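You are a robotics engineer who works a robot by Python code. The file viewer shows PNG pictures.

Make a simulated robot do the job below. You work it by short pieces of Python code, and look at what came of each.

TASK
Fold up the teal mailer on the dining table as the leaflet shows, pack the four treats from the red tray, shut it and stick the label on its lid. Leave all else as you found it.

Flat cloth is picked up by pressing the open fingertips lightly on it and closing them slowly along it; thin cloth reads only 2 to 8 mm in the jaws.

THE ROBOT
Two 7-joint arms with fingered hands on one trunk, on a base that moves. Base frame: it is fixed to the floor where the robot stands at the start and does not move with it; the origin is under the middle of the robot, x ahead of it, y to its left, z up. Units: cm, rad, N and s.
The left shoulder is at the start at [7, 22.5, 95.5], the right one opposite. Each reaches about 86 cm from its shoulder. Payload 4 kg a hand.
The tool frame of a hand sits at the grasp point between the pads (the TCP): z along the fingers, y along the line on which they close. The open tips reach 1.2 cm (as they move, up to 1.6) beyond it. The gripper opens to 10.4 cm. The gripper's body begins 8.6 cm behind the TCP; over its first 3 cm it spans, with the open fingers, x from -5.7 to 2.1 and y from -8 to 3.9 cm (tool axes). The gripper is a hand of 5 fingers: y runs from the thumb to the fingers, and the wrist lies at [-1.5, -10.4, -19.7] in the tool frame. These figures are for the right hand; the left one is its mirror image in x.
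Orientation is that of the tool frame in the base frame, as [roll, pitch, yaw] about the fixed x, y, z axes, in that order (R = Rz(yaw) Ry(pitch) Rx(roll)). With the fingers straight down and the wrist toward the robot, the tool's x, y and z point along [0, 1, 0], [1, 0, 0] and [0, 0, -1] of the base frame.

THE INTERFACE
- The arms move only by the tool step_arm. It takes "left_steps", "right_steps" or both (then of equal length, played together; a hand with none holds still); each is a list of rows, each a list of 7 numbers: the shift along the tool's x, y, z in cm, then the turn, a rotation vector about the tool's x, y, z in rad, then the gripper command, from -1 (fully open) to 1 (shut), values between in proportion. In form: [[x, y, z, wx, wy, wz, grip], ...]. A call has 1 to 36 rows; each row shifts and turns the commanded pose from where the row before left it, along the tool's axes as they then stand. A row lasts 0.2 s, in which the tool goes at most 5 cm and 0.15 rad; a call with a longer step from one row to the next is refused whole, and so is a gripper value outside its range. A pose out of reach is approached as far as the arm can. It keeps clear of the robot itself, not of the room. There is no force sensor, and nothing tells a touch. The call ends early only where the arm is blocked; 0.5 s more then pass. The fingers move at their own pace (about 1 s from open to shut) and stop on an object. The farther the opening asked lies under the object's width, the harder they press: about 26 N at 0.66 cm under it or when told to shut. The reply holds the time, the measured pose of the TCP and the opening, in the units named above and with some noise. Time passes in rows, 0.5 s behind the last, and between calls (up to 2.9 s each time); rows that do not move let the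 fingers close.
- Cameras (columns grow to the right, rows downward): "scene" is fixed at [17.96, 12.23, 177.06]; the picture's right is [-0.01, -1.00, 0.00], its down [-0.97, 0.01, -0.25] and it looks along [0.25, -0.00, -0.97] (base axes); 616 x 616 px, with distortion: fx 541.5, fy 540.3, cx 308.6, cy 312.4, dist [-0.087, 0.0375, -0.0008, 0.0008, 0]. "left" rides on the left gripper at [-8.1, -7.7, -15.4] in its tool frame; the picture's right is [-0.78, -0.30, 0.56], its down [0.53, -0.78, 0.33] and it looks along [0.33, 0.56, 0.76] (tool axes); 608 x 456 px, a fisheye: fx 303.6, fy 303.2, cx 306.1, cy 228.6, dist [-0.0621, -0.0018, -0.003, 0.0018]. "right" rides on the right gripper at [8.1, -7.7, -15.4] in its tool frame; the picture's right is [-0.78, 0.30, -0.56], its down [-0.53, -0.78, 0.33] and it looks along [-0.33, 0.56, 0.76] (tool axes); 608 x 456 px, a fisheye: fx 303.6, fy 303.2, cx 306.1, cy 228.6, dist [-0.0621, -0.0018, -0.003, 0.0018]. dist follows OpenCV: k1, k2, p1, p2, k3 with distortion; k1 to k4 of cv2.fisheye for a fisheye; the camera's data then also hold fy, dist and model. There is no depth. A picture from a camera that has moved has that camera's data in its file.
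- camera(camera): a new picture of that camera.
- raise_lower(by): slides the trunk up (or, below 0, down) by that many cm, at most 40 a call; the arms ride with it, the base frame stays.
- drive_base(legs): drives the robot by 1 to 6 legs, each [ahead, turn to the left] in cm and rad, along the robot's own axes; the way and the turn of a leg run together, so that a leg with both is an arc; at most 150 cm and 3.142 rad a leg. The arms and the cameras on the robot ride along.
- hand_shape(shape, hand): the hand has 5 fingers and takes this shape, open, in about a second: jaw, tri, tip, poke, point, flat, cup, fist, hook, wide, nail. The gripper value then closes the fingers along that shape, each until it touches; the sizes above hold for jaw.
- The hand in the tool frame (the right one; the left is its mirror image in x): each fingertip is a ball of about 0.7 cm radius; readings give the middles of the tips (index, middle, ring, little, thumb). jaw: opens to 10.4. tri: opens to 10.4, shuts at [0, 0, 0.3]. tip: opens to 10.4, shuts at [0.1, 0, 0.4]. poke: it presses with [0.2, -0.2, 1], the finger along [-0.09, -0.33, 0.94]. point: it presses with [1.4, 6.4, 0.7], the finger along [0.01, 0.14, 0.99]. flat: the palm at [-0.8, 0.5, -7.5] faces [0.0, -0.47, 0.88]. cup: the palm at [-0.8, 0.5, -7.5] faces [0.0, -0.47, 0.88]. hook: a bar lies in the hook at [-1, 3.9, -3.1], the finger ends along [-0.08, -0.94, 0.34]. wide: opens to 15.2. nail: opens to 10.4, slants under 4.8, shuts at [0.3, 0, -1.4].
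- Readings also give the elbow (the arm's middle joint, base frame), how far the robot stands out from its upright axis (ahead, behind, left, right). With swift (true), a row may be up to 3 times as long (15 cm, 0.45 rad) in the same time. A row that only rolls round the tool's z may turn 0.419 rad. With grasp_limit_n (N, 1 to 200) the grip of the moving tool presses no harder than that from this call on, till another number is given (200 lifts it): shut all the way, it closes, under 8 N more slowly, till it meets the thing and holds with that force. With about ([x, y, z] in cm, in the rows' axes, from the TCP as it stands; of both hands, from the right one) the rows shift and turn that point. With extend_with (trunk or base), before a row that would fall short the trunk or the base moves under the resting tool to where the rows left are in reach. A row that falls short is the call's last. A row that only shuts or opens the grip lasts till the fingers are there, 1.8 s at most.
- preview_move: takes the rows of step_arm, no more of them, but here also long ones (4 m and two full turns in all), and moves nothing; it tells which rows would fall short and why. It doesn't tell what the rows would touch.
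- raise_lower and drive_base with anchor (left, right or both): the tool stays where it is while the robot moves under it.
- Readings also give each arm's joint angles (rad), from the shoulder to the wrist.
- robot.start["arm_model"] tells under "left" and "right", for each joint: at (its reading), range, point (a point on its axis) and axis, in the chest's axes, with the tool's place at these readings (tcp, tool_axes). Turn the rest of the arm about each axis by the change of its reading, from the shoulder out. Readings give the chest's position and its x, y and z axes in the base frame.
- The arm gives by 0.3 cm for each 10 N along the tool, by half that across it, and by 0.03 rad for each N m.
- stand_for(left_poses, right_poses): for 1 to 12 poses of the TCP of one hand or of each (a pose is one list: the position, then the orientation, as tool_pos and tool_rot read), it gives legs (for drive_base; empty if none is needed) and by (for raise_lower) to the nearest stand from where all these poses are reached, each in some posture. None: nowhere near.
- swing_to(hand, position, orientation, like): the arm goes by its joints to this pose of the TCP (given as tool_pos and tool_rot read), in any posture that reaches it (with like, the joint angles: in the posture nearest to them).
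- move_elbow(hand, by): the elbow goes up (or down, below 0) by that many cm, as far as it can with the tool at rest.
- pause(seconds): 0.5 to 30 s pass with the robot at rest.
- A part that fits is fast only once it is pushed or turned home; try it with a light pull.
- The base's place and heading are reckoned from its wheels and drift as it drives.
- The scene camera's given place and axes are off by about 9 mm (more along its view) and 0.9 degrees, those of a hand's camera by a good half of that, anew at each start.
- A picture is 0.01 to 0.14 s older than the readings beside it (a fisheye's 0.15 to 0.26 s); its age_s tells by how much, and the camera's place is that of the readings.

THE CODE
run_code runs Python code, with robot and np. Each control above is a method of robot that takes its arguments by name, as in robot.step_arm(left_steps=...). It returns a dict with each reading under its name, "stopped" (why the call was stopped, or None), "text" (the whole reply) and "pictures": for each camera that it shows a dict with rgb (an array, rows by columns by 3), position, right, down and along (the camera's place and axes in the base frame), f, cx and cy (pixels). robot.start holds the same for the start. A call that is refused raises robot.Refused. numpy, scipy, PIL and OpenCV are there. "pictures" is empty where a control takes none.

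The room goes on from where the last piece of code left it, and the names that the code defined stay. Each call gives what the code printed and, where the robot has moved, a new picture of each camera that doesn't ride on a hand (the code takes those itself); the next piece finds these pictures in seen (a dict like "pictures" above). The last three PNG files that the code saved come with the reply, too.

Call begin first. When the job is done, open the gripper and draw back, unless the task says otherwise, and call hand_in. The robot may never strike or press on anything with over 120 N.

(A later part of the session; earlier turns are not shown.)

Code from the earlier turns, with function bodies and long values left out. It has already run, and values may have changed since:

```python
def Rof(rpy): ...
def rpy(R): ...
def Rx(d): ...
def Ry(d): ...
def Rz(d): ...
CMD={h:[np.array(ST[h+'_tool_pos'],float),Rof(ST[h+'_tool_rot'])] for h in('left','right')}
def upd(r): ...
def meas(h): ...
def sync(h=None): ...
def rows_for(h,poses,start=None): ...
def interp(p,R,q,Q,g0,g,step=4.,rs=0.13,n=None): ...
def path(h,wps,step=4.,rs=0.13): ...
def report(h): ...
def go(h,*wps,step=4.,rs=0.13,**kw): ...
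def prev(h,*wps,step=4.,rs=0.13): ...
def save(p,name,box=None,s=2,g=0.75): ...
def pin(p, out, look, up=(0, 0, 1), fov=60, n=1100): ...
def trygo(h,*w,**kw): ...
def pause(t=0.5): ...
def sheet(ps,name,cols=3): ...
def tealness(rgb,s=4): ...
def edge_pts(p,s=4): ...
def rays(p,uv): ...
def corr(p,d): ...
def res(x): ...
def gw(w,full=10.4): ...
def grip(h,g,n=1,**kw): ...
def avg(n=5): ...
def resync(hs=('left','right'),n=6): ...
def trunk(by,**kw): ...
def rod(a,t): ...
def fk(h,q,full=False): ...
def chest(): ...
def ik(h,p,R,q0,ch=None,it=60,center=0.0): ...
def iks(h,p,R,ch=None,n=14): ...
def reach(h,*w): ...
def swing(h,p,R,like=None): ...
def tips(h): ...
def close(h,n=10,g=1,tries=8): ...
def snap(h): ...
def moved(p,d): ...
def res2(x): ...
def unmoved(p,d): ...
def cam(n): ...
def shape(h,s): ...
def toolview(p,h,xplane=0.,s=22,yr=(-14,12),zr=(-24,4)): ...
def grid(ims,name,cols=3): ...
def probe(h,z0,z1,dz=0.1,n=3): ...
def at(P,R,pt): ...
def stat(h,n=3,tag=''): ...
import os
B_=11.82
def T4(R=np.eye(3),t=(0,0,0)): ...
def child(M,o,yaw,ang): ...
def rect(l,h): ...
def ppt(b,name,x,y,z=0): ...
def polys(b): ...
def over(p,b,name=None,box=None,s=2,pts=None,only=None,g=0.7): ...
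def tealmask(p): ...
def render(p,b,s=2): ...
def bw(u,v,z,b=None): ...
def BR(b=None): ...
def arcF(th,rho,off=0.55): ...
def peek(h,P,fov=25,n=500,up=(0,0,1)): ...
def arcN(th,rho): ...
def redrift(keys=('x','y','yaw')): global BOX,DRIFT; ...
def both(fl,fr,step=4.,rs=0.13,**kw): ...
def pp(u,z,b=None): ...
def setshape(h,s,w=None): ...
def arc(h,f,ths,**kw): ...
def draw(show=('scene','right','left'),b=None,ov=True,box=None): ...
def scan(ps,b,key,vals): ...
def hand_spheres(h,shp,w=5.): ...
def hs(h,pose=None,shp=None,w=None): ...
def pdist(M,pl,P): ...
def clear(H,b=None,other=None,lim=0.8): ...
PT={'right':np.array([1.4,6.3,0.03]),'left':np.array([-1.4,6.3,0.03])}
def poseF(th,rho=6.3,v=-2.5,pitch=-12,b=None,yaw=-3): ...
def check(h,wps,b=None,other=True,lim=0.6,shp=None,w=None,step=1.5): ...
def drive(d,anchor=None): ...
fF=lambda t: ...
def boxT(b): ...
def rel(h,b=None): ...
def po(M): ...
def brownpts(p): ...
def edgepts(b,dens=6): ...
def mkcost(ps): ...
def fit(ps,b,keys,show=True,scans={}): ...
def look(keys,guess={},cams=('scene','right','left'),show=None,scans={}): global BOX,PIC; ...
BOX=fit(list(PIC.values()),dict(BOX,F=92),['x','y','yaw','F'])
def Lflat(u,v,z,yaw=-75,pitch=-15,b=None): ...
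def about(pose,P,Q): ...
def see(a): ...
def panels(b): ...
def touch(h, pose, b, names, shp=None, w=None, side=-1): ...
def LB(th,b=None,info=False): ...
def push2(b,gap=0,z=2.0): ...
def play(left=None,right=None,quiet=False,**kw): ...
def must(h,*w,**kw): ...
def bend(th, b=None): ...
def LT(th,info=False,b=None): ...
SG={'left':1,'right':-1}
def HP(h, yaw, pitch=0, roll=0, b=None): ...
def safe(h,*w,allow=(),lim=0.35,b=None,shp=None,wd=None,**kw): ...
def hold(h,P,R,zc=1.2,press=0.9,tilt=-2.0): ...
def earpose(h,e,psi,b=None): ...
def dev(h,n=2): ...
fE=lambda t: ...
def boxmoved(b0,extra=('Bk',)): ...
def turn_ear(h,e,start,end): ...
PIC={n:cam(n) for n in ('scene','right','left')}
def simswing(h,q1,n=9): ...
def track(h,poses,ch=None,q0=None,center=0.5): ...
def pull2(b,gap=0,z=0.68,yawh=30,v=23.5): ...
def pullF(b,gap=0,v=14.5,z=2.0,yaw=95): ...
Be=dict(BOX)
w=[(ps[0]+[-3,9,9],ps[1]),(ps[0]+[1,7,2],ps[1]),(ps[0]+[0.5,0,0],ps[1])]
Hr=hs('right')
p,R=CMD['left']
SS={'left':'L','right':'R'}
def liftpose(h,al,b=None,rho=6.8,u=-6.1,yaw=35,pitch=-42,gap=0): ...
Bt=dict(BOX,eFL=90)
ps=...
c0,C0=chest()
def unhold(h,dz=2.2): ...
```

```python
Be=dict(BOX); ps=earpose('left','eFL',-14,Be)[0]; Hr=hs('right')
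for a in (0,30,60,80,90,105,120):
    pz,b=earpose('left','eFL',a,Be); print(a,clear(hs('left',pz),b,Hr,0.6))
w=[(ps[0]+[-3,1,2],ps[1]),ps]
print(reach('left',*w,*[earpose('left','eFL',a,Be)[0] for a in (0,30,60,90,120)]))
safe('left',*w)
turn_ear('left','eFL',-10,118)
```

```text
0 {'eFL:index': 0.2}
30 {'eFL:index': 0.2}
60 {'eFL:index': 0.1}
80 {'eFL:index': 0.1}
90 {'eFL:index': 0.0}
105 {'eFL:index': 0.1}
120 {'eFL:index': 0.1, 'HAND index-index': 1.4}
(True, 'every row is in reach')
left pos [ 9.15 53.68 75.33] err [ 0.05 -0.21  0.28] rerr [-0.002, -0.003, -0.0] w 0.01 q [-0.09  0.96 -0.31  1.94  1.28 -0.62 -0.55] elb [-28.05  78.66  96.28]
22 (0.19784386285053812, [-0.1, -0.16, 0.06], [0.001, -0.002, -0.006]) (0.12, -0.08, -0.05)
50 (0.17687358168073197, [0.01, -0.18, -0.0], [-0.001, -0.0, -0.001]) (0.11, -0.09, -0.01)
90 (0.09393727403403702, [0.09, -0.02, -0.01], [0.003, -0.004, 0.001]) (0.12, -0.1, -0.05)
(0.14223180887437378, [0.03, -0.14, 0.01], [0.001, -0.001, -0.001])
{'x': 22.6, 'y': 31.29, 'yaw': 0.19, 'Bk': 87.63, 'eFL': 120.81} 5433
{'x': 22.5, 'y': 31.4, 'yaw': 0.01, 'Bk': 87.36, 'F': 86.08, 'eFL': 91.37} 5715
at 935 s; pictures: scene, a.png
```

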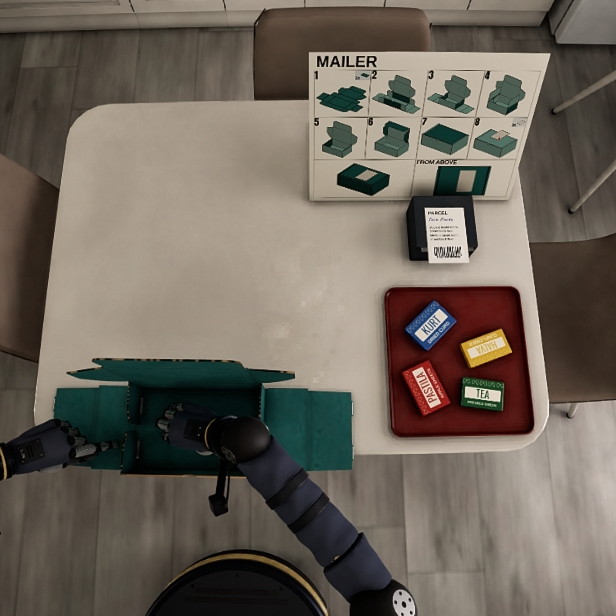

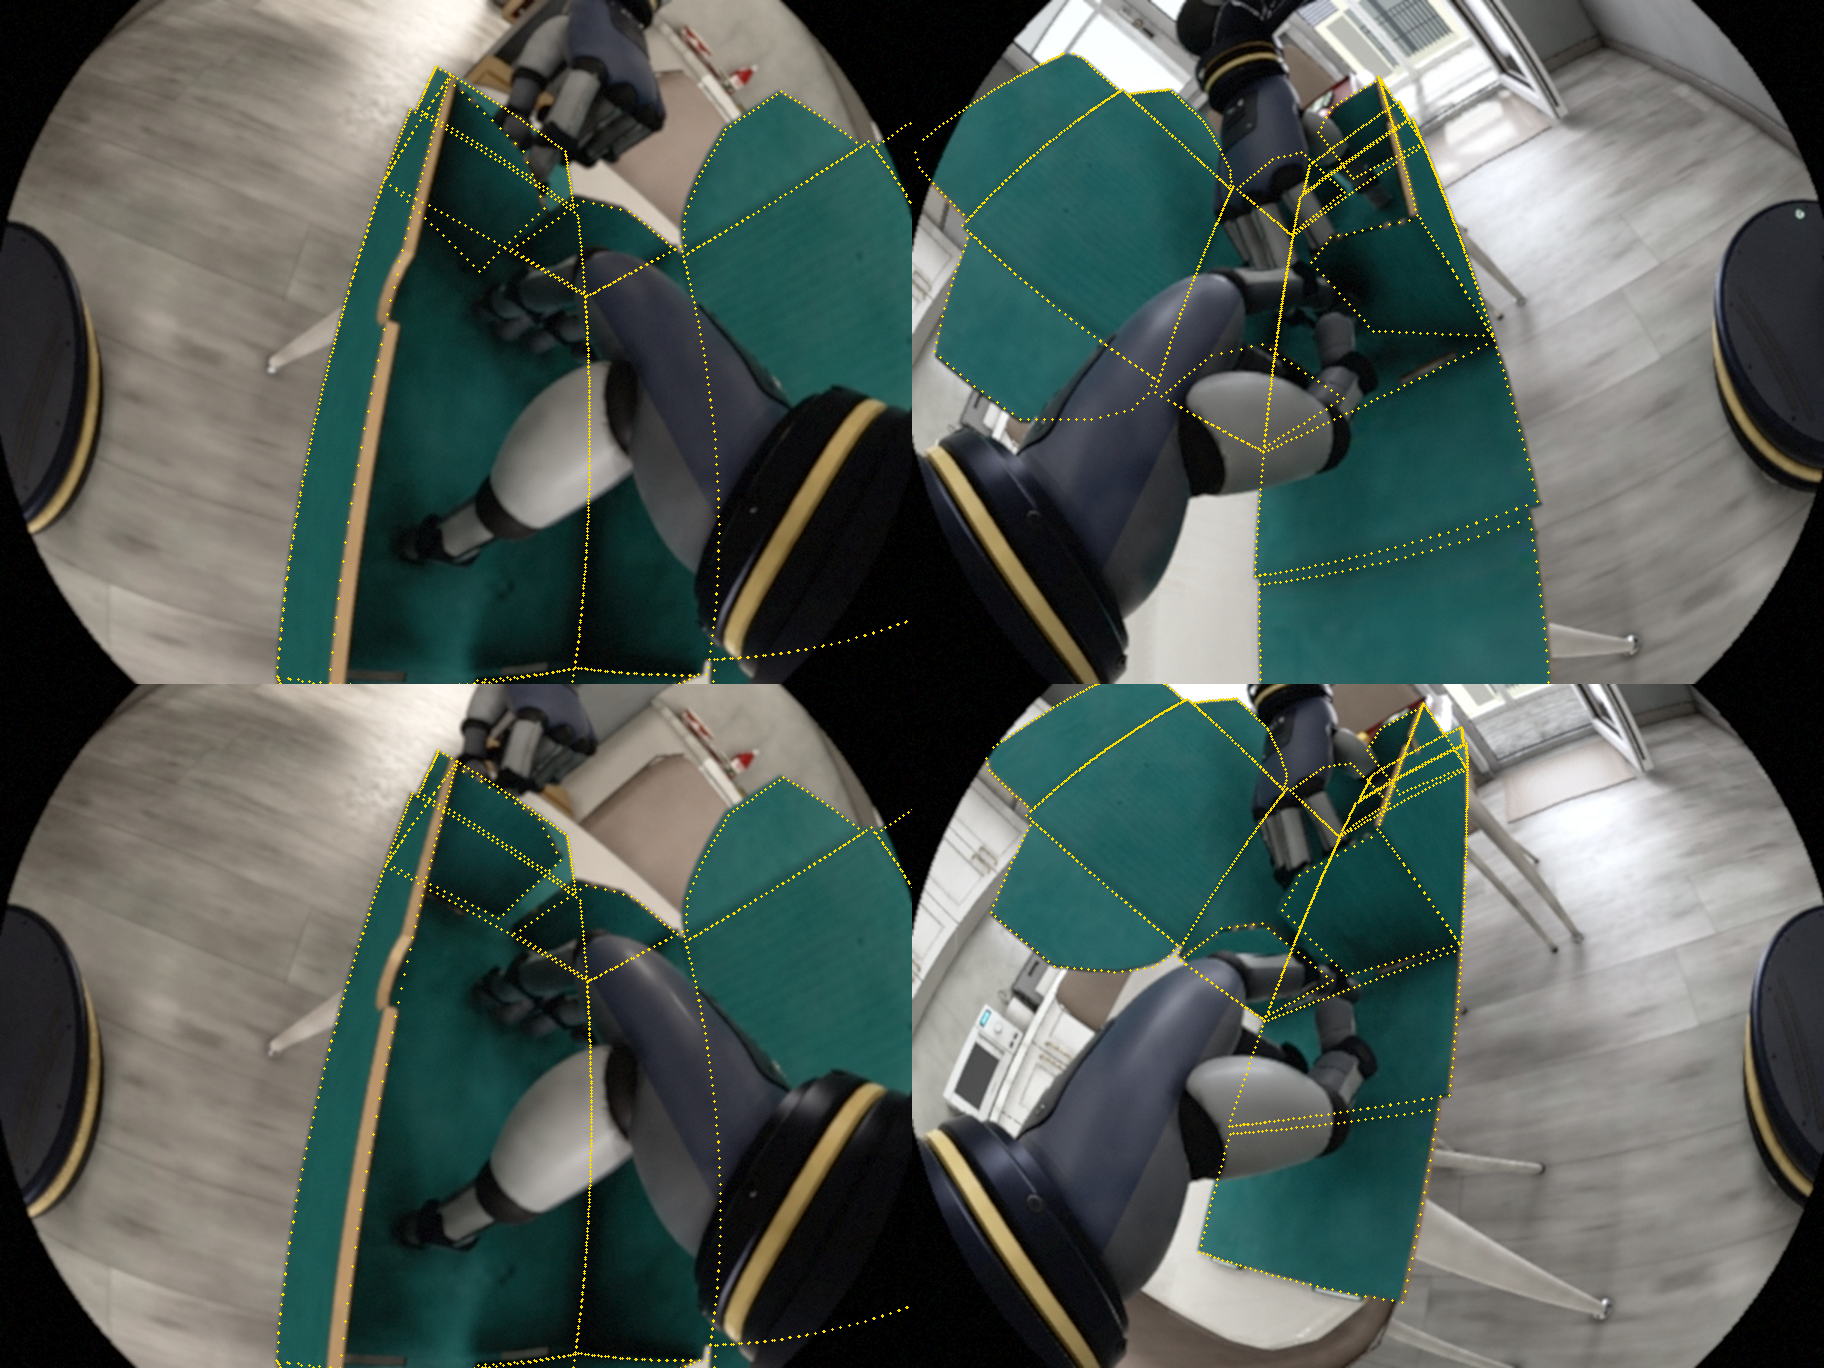

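```python
p,R=CMD['left']
safe('left',(p+[-3,3,3],None),(p+[-2,12,9],HP('left',80,-10)),(bw(2,33,13),HP('left',90,0,-15)))
pause(0.5)
look(['lid','dL','dR','tuck','Bk'],show=('scene','right','left'))
def gapdust(b,n='L'):
    m=9
    for al in np.arange(60,93,2.):
        P=panels(dict(b,**{'s'+n:al})); M,pl=P['i'+n]
        E=np.array([[x,y,0,1] for x in np.linspace(0,7.7,12) for y in (-(7.25-0.25*x/7.7),7.25-0.25*x/7.7)])@M.T
        for k in ('d'+n,'lid'): m=min(m,pdist(*P[k],E[:,:3]).min())
    return m
print(gapdust(BOX,'L'),gapdust(BOX,'R'))
```

```text
left pos [24.59 64.21 88.13] err [ 0.1  -0.19  0.08] rerr [0.003, -0.001, 0.002] w 0.0 q [ 0.86  0.81 -0.52  1.19  1.57 -1.51 -1.54] elb [ -9.1   74.97 101.59]
{'lid': 3.16, 'dL': 6.37, 'dR': 2.11, 'tuck': 0.21, 'Bk': 87.5} 5325
0.0754734395019303 0.5675327796815739
at 940 s; pictures: scene, a.png, b.png, c.png
```

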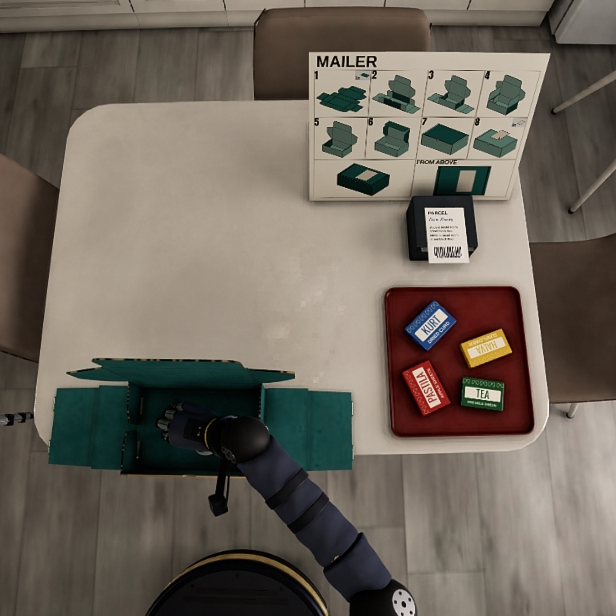

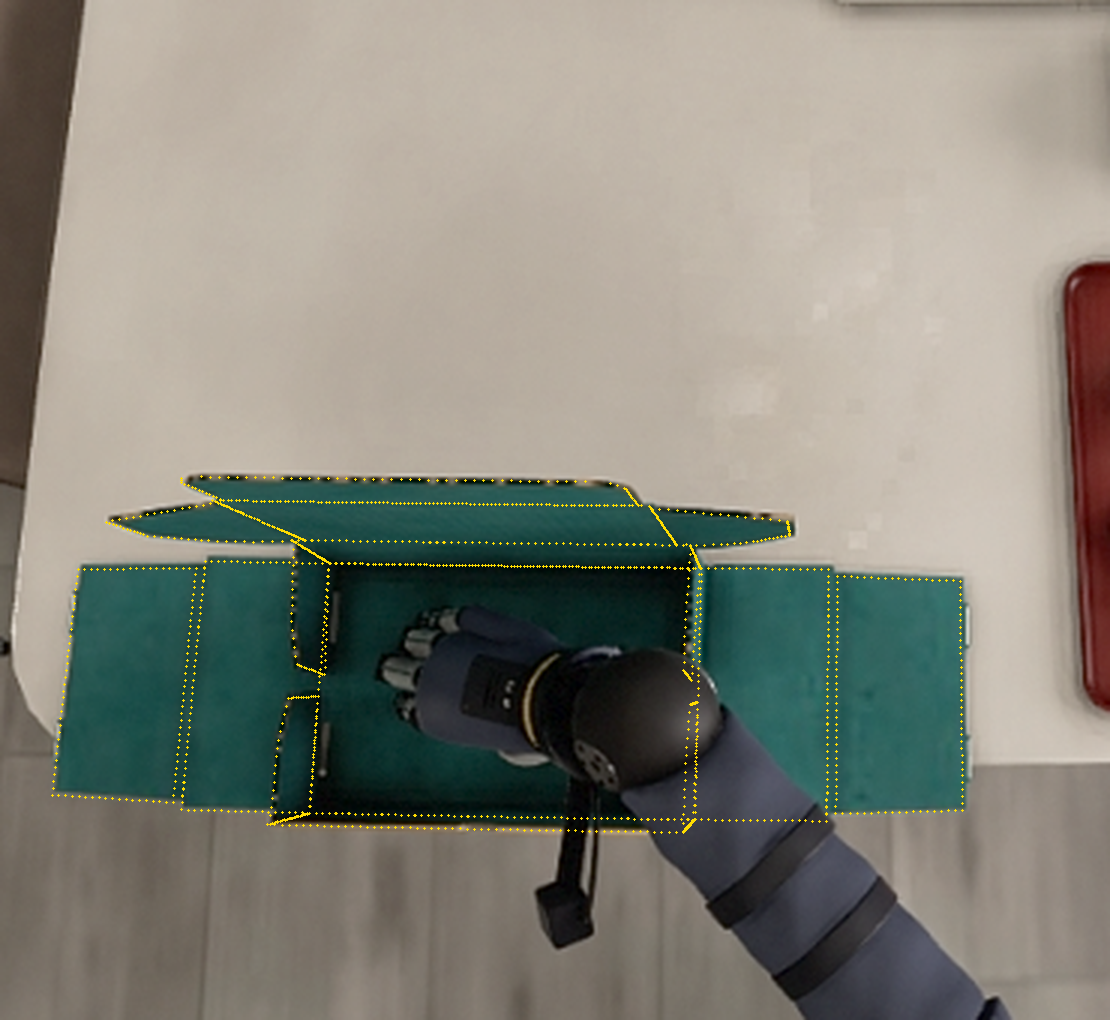

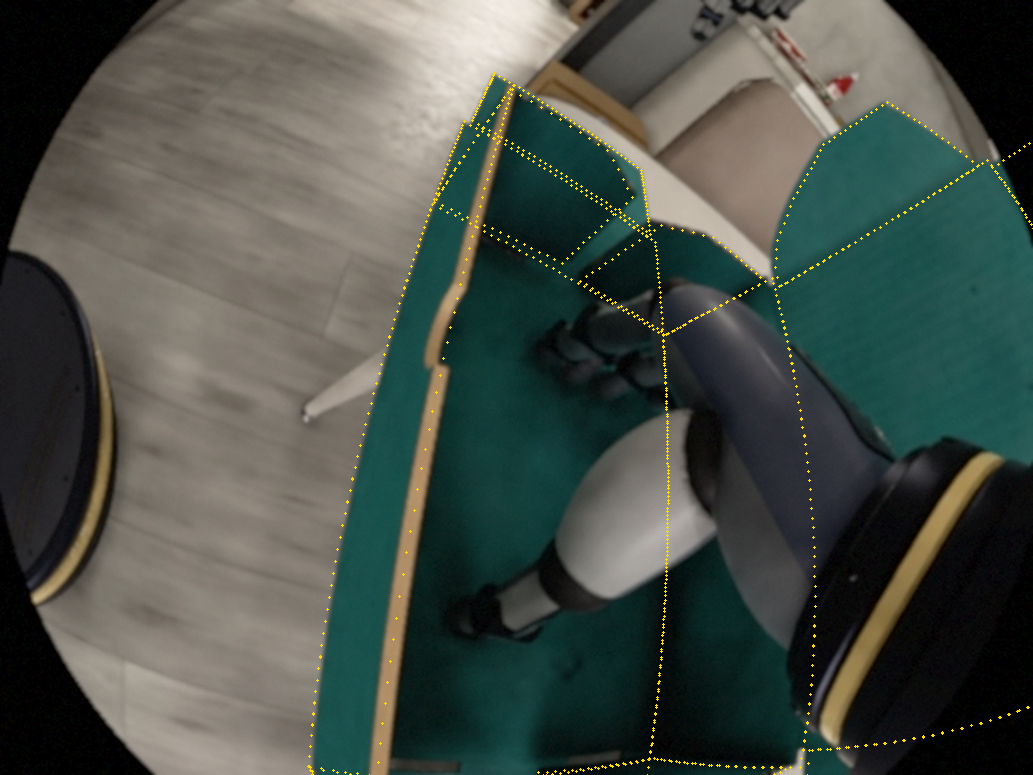

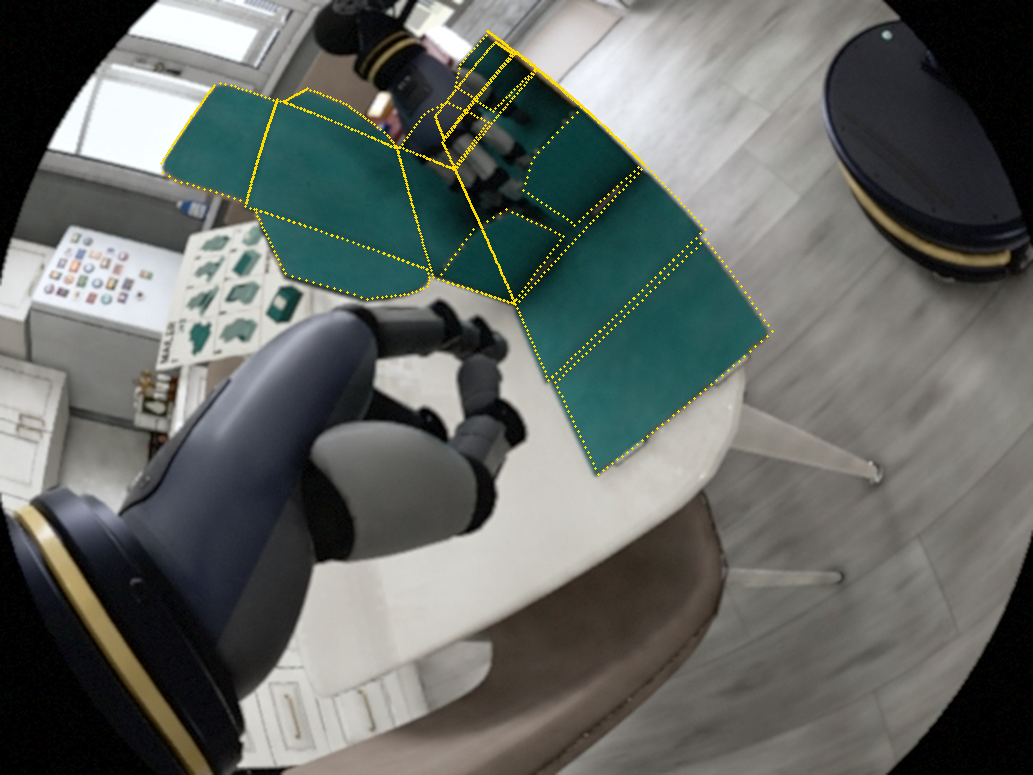

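```python
Rn=HP('left',45,-40)
P=ppt(BOX,'dL',5.3,-8.5,0.8); print(P)
ps,who=touch('left',(at(P,Rn,PT['left']),Rn),BOX,['dL'],side=1); print(ps[0],who,clear(hs('left',ps),BOX,hs('right')))
safe('left',(ps[0]+[-5,3,0],Rn),(ps[0]+[-1,0,0],Rn),quiet=True)
go('left',(ps[0]+[0.8,0,0],Rn),step=0.3)
go('left',(ps[0]+[-1,0,0],Rn),step=0.5,quiet=True)
safe('left',(ps[0]+[-5,3,0],Rn),(bw(2,33,13),HP('left',90,0,-15)),quiet=True); pause(0.5)
look(['lid','dL','dR','tuck','Bk'],show=('left',)); print(gapdust(BOX,'L'),gapdust(BOX,'R'))
```

```text
[29.04 47.53 91.48]
[26.65 51.95 87.45] ('dL', np.str_('index'), [5.3, -8.5]) {'dL:index': -0.0}
left pos [27.63 51.95 87.54] err [ 0.18 -0.    0.09] rerr [0.0, -0.001, -0.005] w 0.0 q [ 0.39  0.66 -0.26  1.51  1.71 -0.73 -1.01] elb [-16.52  71.41  91.92]
{'lid': 2.0, 'dL': 6.81, 'dR': 4.2, 'tuck': 2.23, 'Bk': 84.63} 5227
0.8026464665653028 0.9534513667957557
at 952 s; pictures: scene, a.png
```

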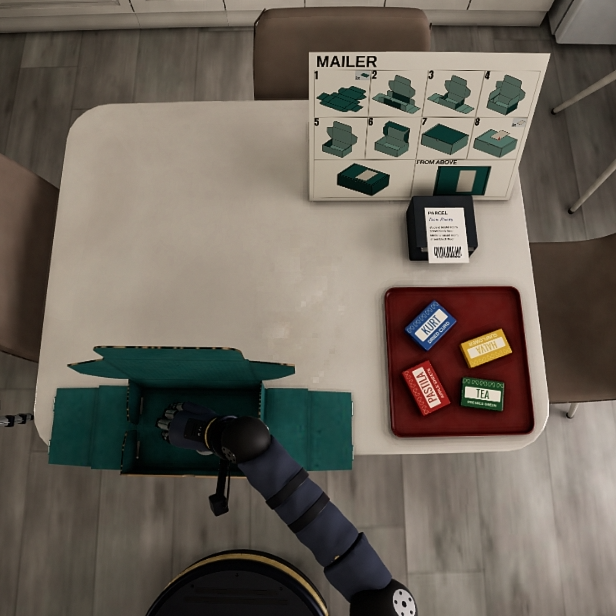

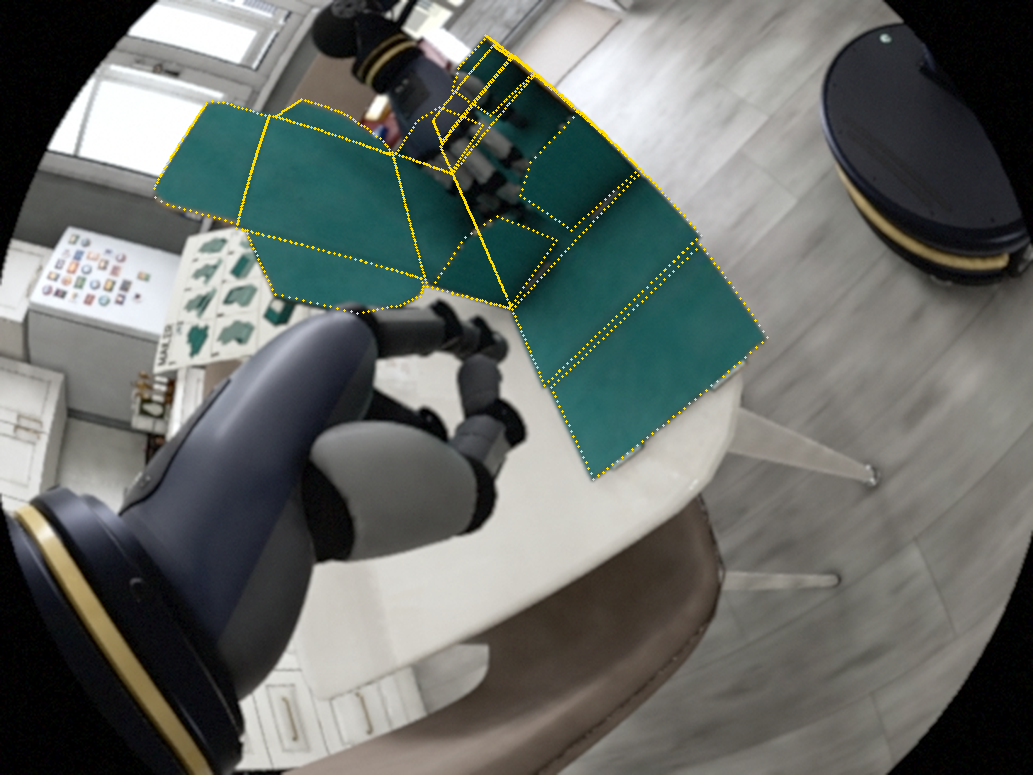

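```python
Be=dict(BOX)
LP=lambda h,a,gap=0: liftpose(h,a,Be,rho=5.7,u=-6.3,gap=gap)
for al in (0,20,40,60,80,90):
    ps,b,who=LP('left',al); print(al,ps[0]+ps[1]@PT['left'],who,clear(hs('left',ps),b,hs('right'),0.4))
ps=LP('left',0,1.0)[0]
w=[(bw(-14,30,6),HP('left',55,-25)),(ps[0]+[-6,2,0],ps[1]),ps]
print(check('left',w),reach('left',*w,*[LP('left',a)[0] for a in (0,30,60,90)]))
```

```text
0 [16.2  48.92 72.66] ('sL', np.str_('index'), [7.5, 8.3]) {'sL:index': -0.0}
20 [16.2  49.22 75.33] ('sL', np.str_('index'), [7.7, 7.9]) {'sL:index': -0.0, 'pL:index': 0.3}
40 [16.2  48.33 77.92] ('sL', np.str_('index'), [7.5, 7.6]) {'sL:index': -0.0, 'pL:index': 0.2}
60 [16.2  46.72 79.71] ('sL', np.str_('index'), [5.7, 6.3]) {'sL:index': -0.0, 'pL:index': 0.4}
80 [16.2  44.95 80.63] ('sL', np.str_('index'), [5.7, 6.3]) {'sL:index': -0.0}
90 [16.2  43.97 80.85] ('sL', np.str_('index'), [5.7, 6.3]) {'eFL:index': 0.1, 'sL:index': 0.0}
{} (True, 'every row is in reach')
at 954 s; pictures: scene
```

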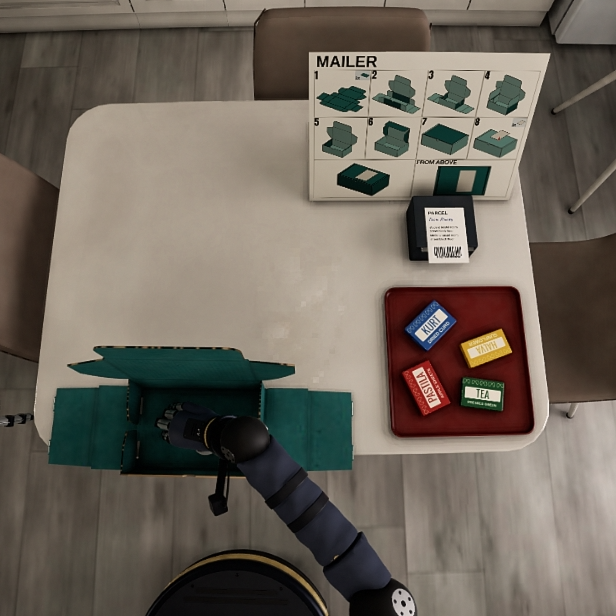

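```python
LP=lambda h,a,gap=0: liftpose(h,a,Be,rho=5.2,u=-6.3,gap=gap)
ps=LP('left',0,1.0)[0]
safe('left',(bw(-14,30,6),HP('left',55,-25)),(ps[0]+[-6,2,0],ps[1]),quiet=True)
go('left',(ps[0]+[-1,0,0],None),ps,step=1); 
ims=[over(cam('left'),BOX,s=1.5)]
arc('left',lambda a:LP('left',a)[0],np.arange(0,41,4.)); print(dev('left'),dev('right'))
look(['x','y','yaw','sL','iL'],{'sL':40},scans={'sL':np.arange(0,60,4.)})
grid(ims+[over(PIC['left'],BOX,s=1.5),over(PIC['right'],BOX,s=1.5),over(PIC['scene'],BOX,None,(20,300,324,528),3)],'a.png',2)
```

```text
left pos [13.19 52.22 67.54] err [ 0.04 -0.04  0.07] rerr [-0.001, 0.002, -0.004] w 0.0 q [-0.2   0.39 -0.01  1.5   2.01 -0.61 -1.76] elb [-32.34  64.31  85.03]
left pos [13.07 51.73 73.54] err [-0.08 -0.06  0.13] rerr [0.001, 0.003, -0.001] w 9.62 q [-0.24  0.54 -0.07  1.73  1.93 -0.46 -1.5 ] elb [-33.33  68.73  87.73]
(0.1866168046184409, [-0.1, -0.09, 0.12], [-0.003, 0.003, -0.002]) (0.8549193683916433, [0.26, -0.08, 0.81], [-0.002, -0.004, 0.001])
{'x': 22.57, 'y': 31.32, 'yaw': -0.06, 'sL': 41.51, 'iL': 3.78} 5414
at 968 s; pictures: scene, a.png
```

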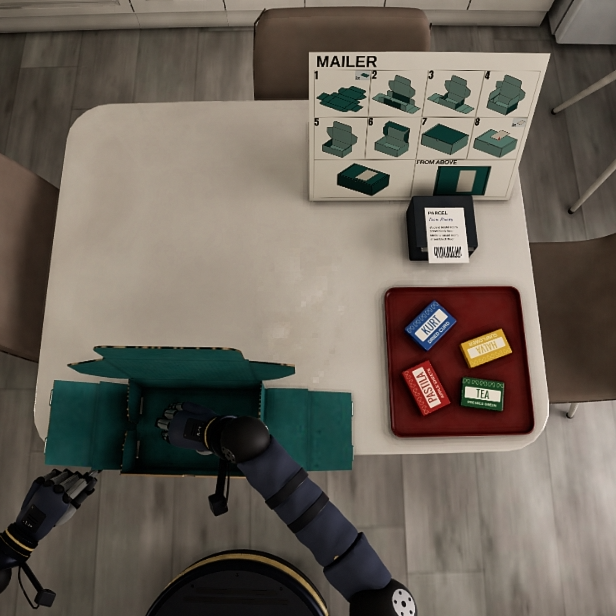

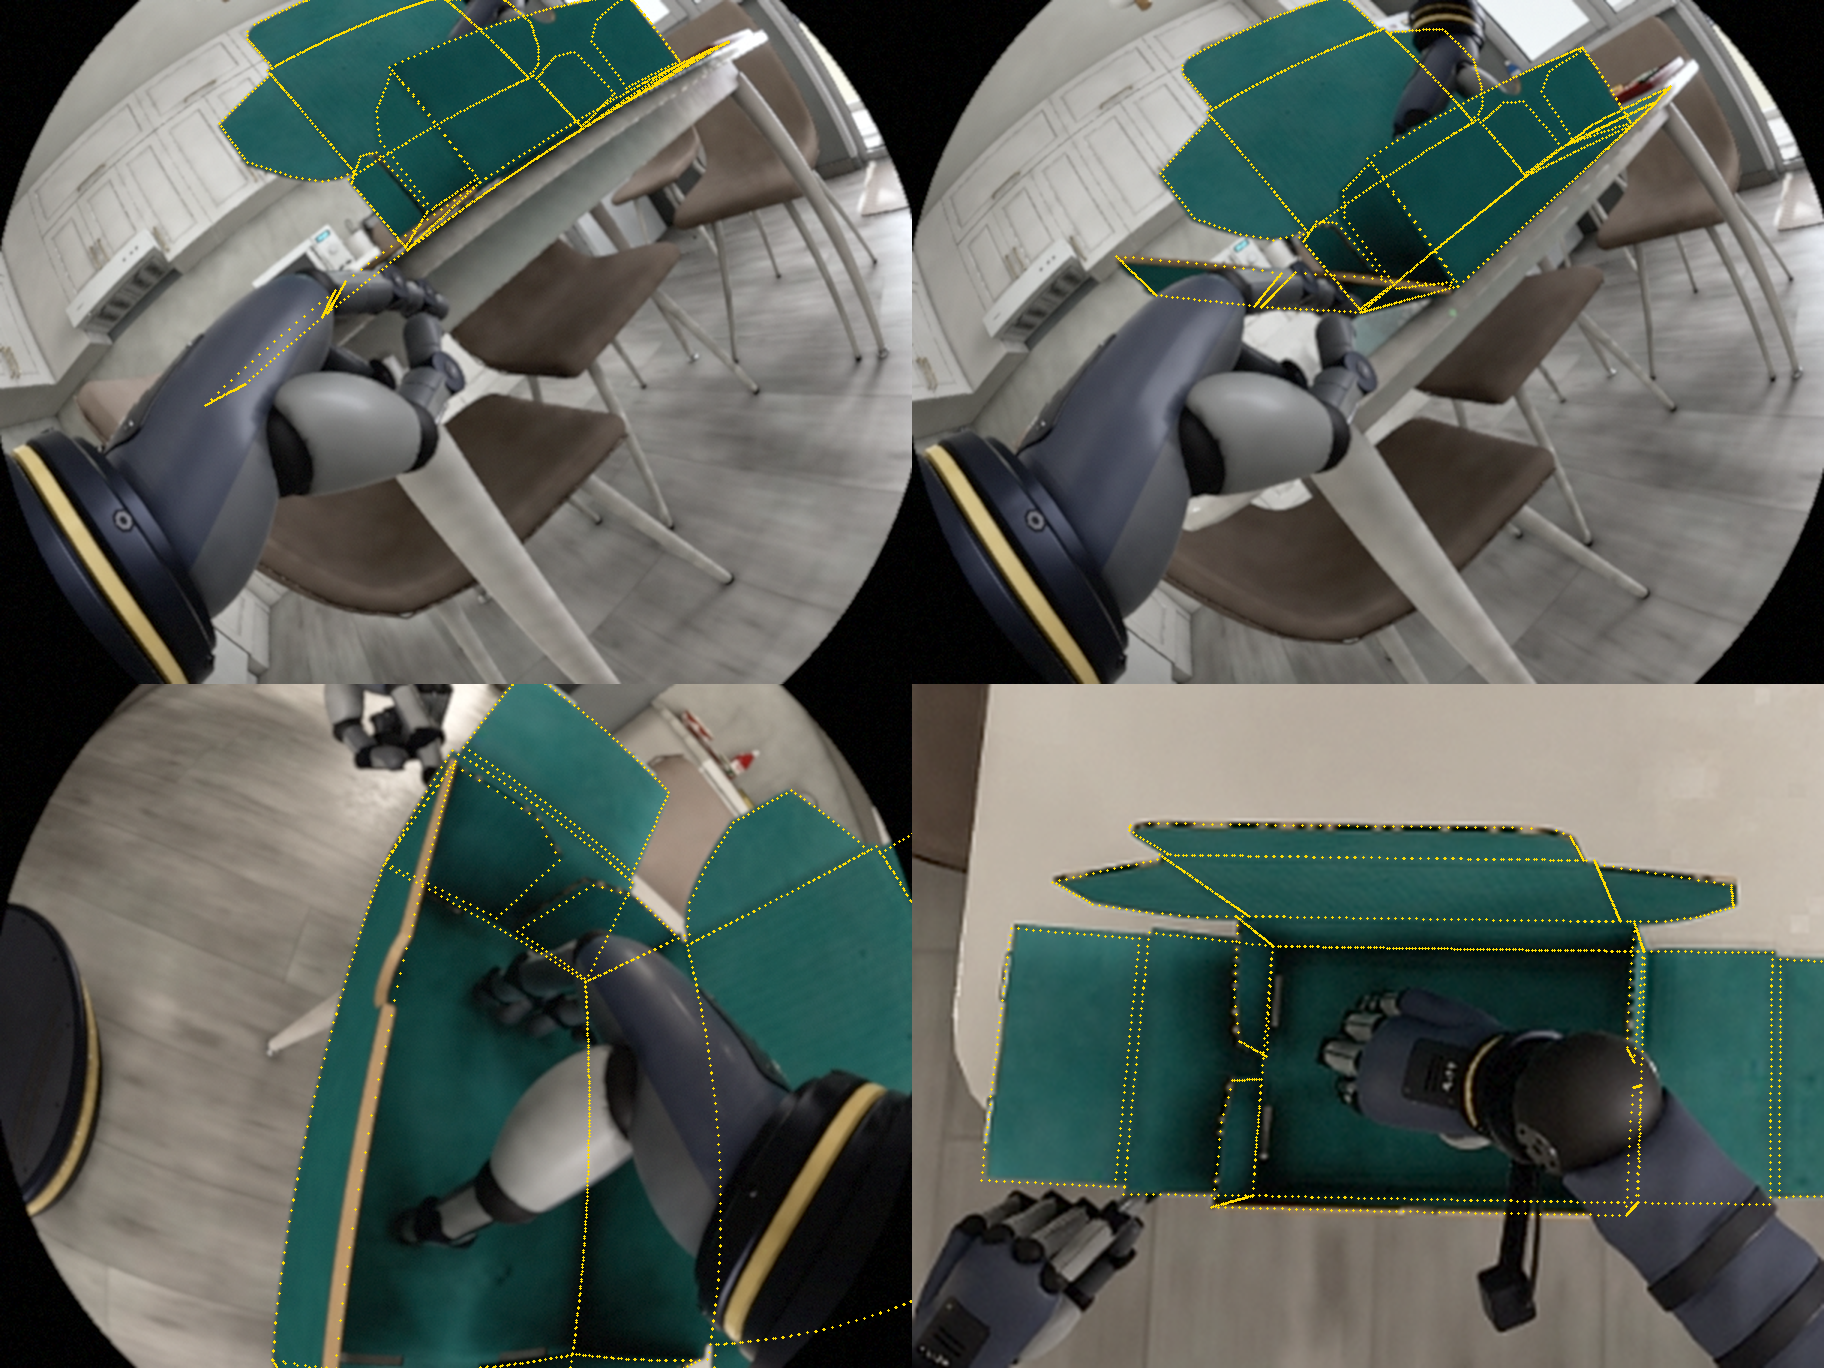

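```python
LP=lambda h,a,gap=0: liftpose(h,a,Be,rho=np.interp(a,[40,70],[5.2,5.8]),u=np.interp(a,[45,80],[-6.3,-5.3]),gap=gap)
def four(name='a.png',ov=True,sb=(20,300,324,528),extra=[]):
    b=BOX if ov else None
    grid(extra+[over(PIC['left'],b,s=1.5),over(PIC['right'],b,s=1.5),over(PIC['scene'],b,None,sb,3)],name,2)
arc('left',lambda a:LP('left',a)[0],np.arange(43,74,3.),quiet=True); print(dev('left'))
look(['x','y','yaw','sL','iL'],{'sL':73},scans={'sL':np.arange(40,90,4.)})
assert abs(BOX['sL']-73)<6
arc('left',lambda a:LP('left',a)[0],np.arange(75,89.1,2.),quiet=True); print(dev('left'))
look(['x','y','yaw','sL','iL'],{'sL':89},scans={'sL':np.arange(70,95,3.)}); four()
```

```text
(0.06510563547671146, [-0.01, -0.06, 0.02], [-0.003, 0.002, -0.001])
{'x': 22.58, 'y': 31.28, 'yaw': -0.04, 'sL': 74.72, 'iL': 8.27} 5602
(0.2738197521132715, [0.01, 0.14, 0.24], [-0.007, -0.002, 0.001])
{'x': 22.52, 'y': 31.36, 'yaw': 0.09, 'sL': 86.0, 'iL': 9.03} 5354
at 980 s; pictures: scene, a.png
```

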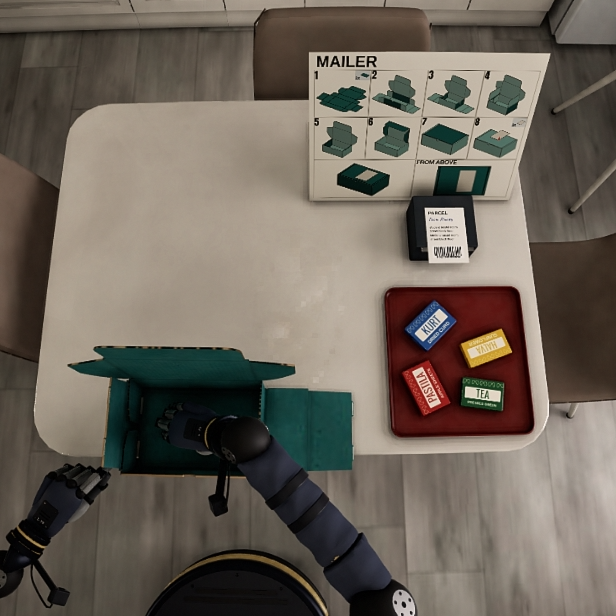

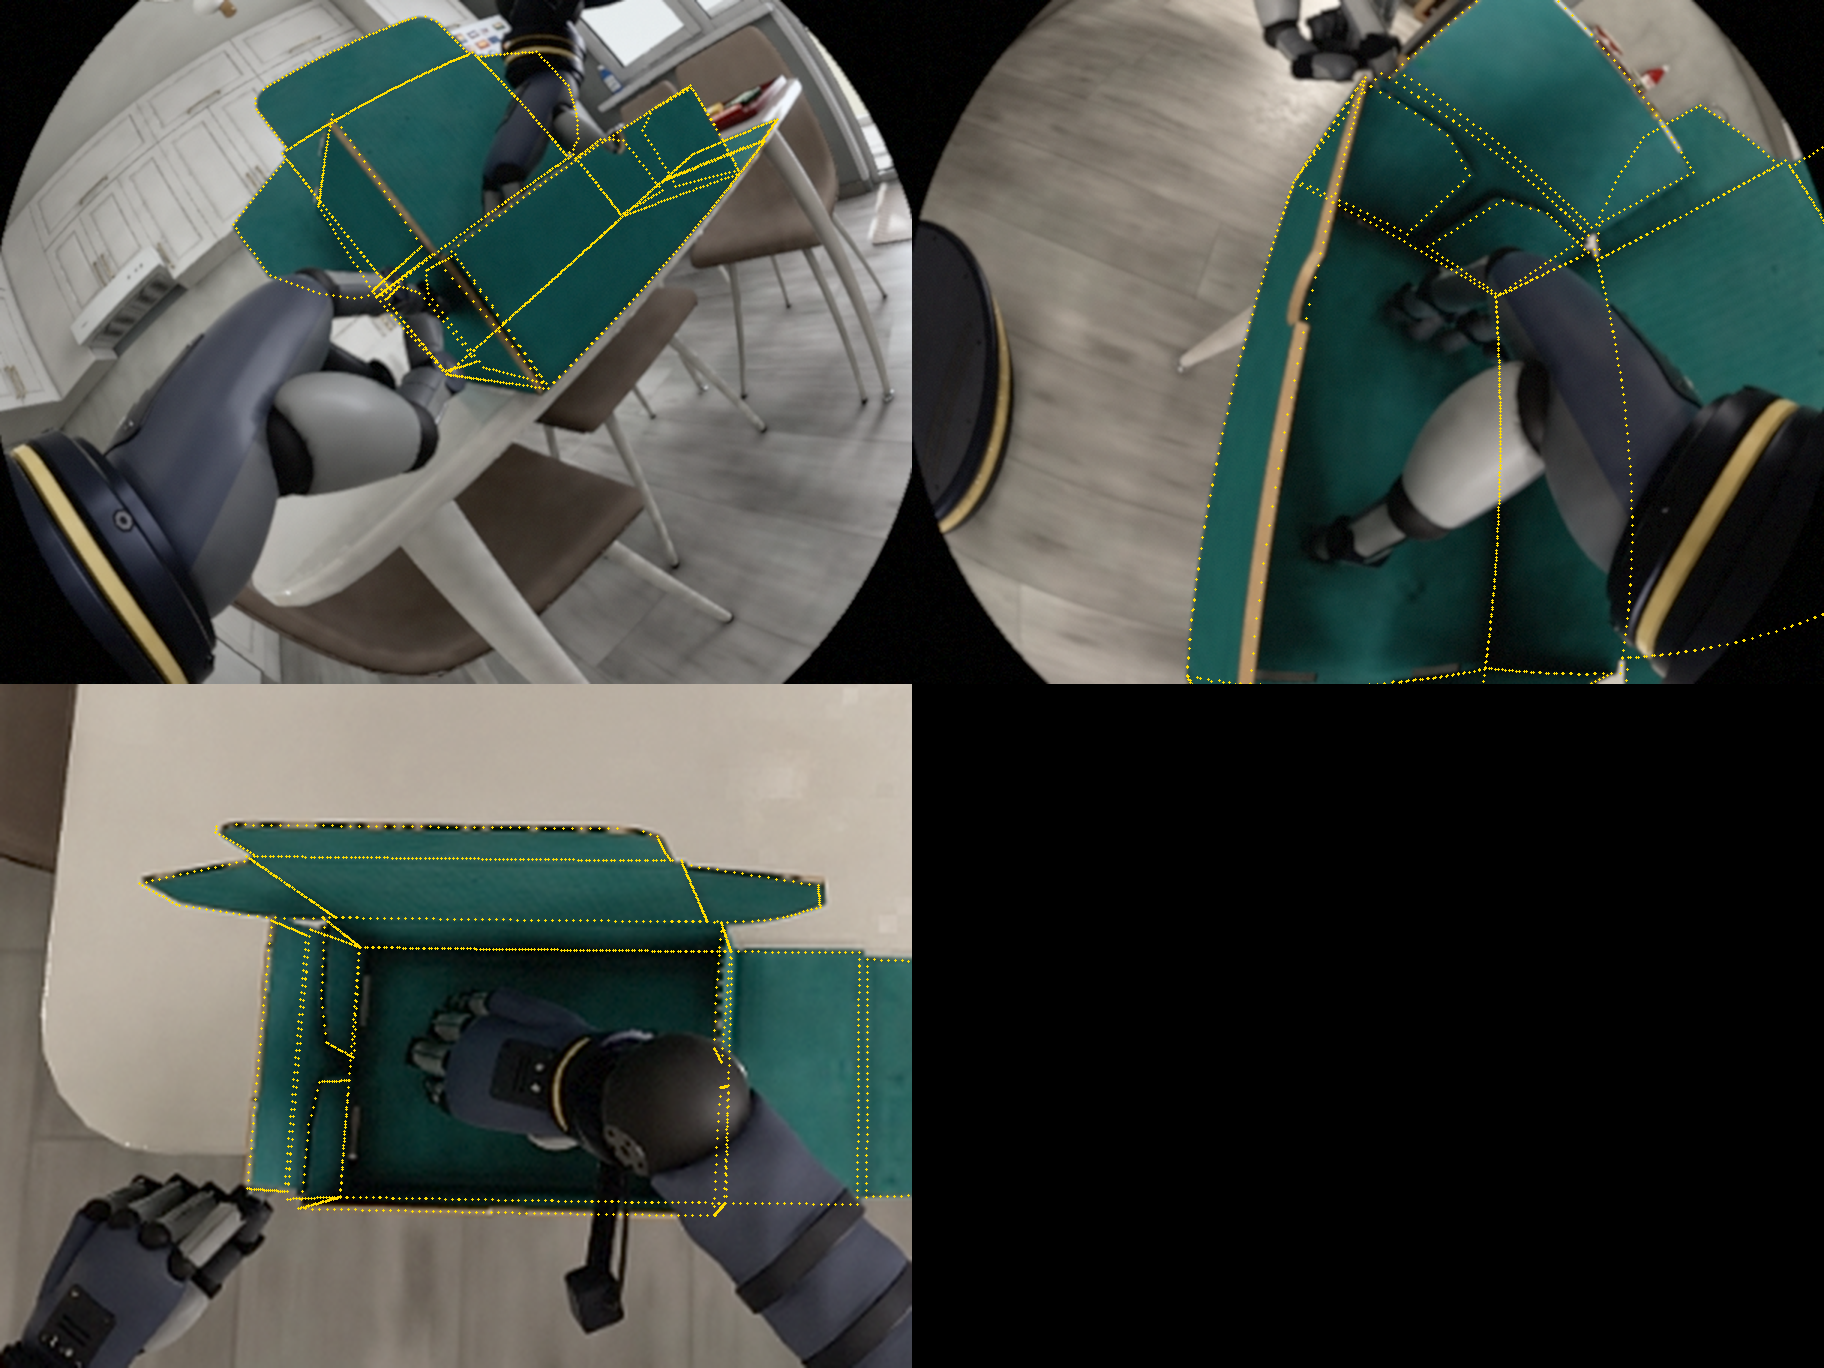

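```python
def avgcam(n,k=4):
    ps=[cam(n) for _ in range(k)]; p=dict(ps[-1]); p['rgb']=np.mean([q['rgb'] for q in ps],0).astype(np.uint8); return p
def zoom(p,P,fov=30,n=800,b=None,only=None,g=0.8):
    q=pin(p,'_t.png',P,fov=fov,n=n); os.remove('_t.png'); return over(q,b,s=1,only=only,g=g)
pl,pr=avgcam('left'),avgcam('right')
grid([zoom(pl,bw(-7.7,12,8),50),zoom(pl,bw(-7.7,12,8),50,b=BOX,only=('sL','pL','iL','F')),zoom(pr,bw(0,12,8),60),zoom(pr,bw(0,12,8),60,b=BOX,only=('sL','pL','iL','eFL','eBL'))],'a.png',2)
```

```text
at 983 s; pictures: a.png
```

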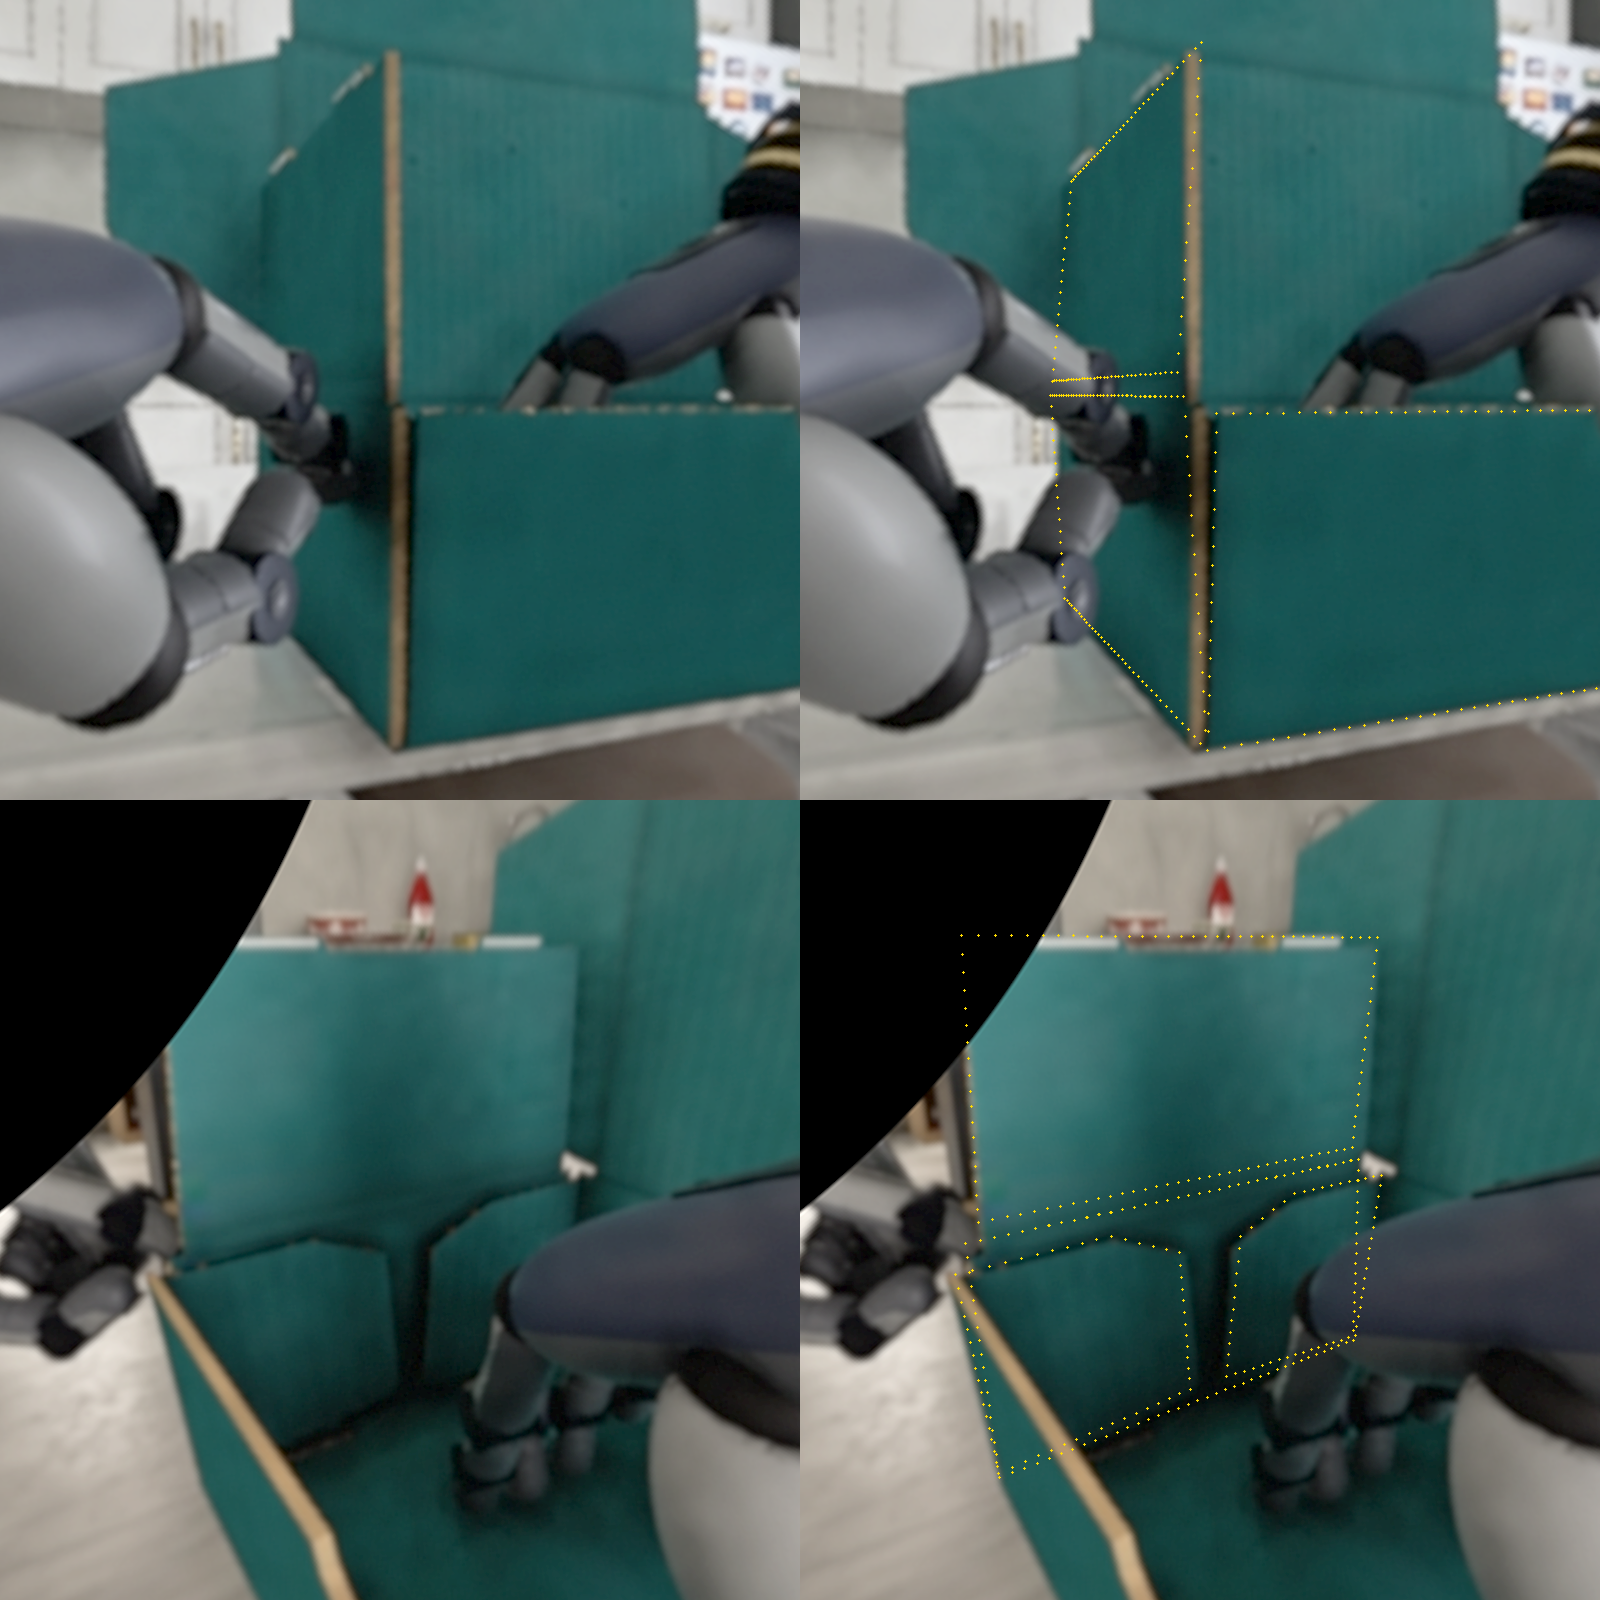

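```python
arc('left',lambda a:LP('left',a)[0],np.arange(86,34,-4.),quiet=True); pause(1)
look(['x','y','yaw','sL','iL'],{'sL':55,'iL':2},scans={'sL':np.arange(35,90,3.)})
look(['eFL','eBL','F','Bk']); four()
```

```text
{'x': 22.5, 'y': 31.38, 'yaw': 0.05, 'sL': 64.27, 'iL': 5.75} 5481
{'eFL': 93.18, 'eBL': 95.24, 'F': 86.31, 'Bk': 84.61} 5620
at 992 s; pictures: scene, a.png
```

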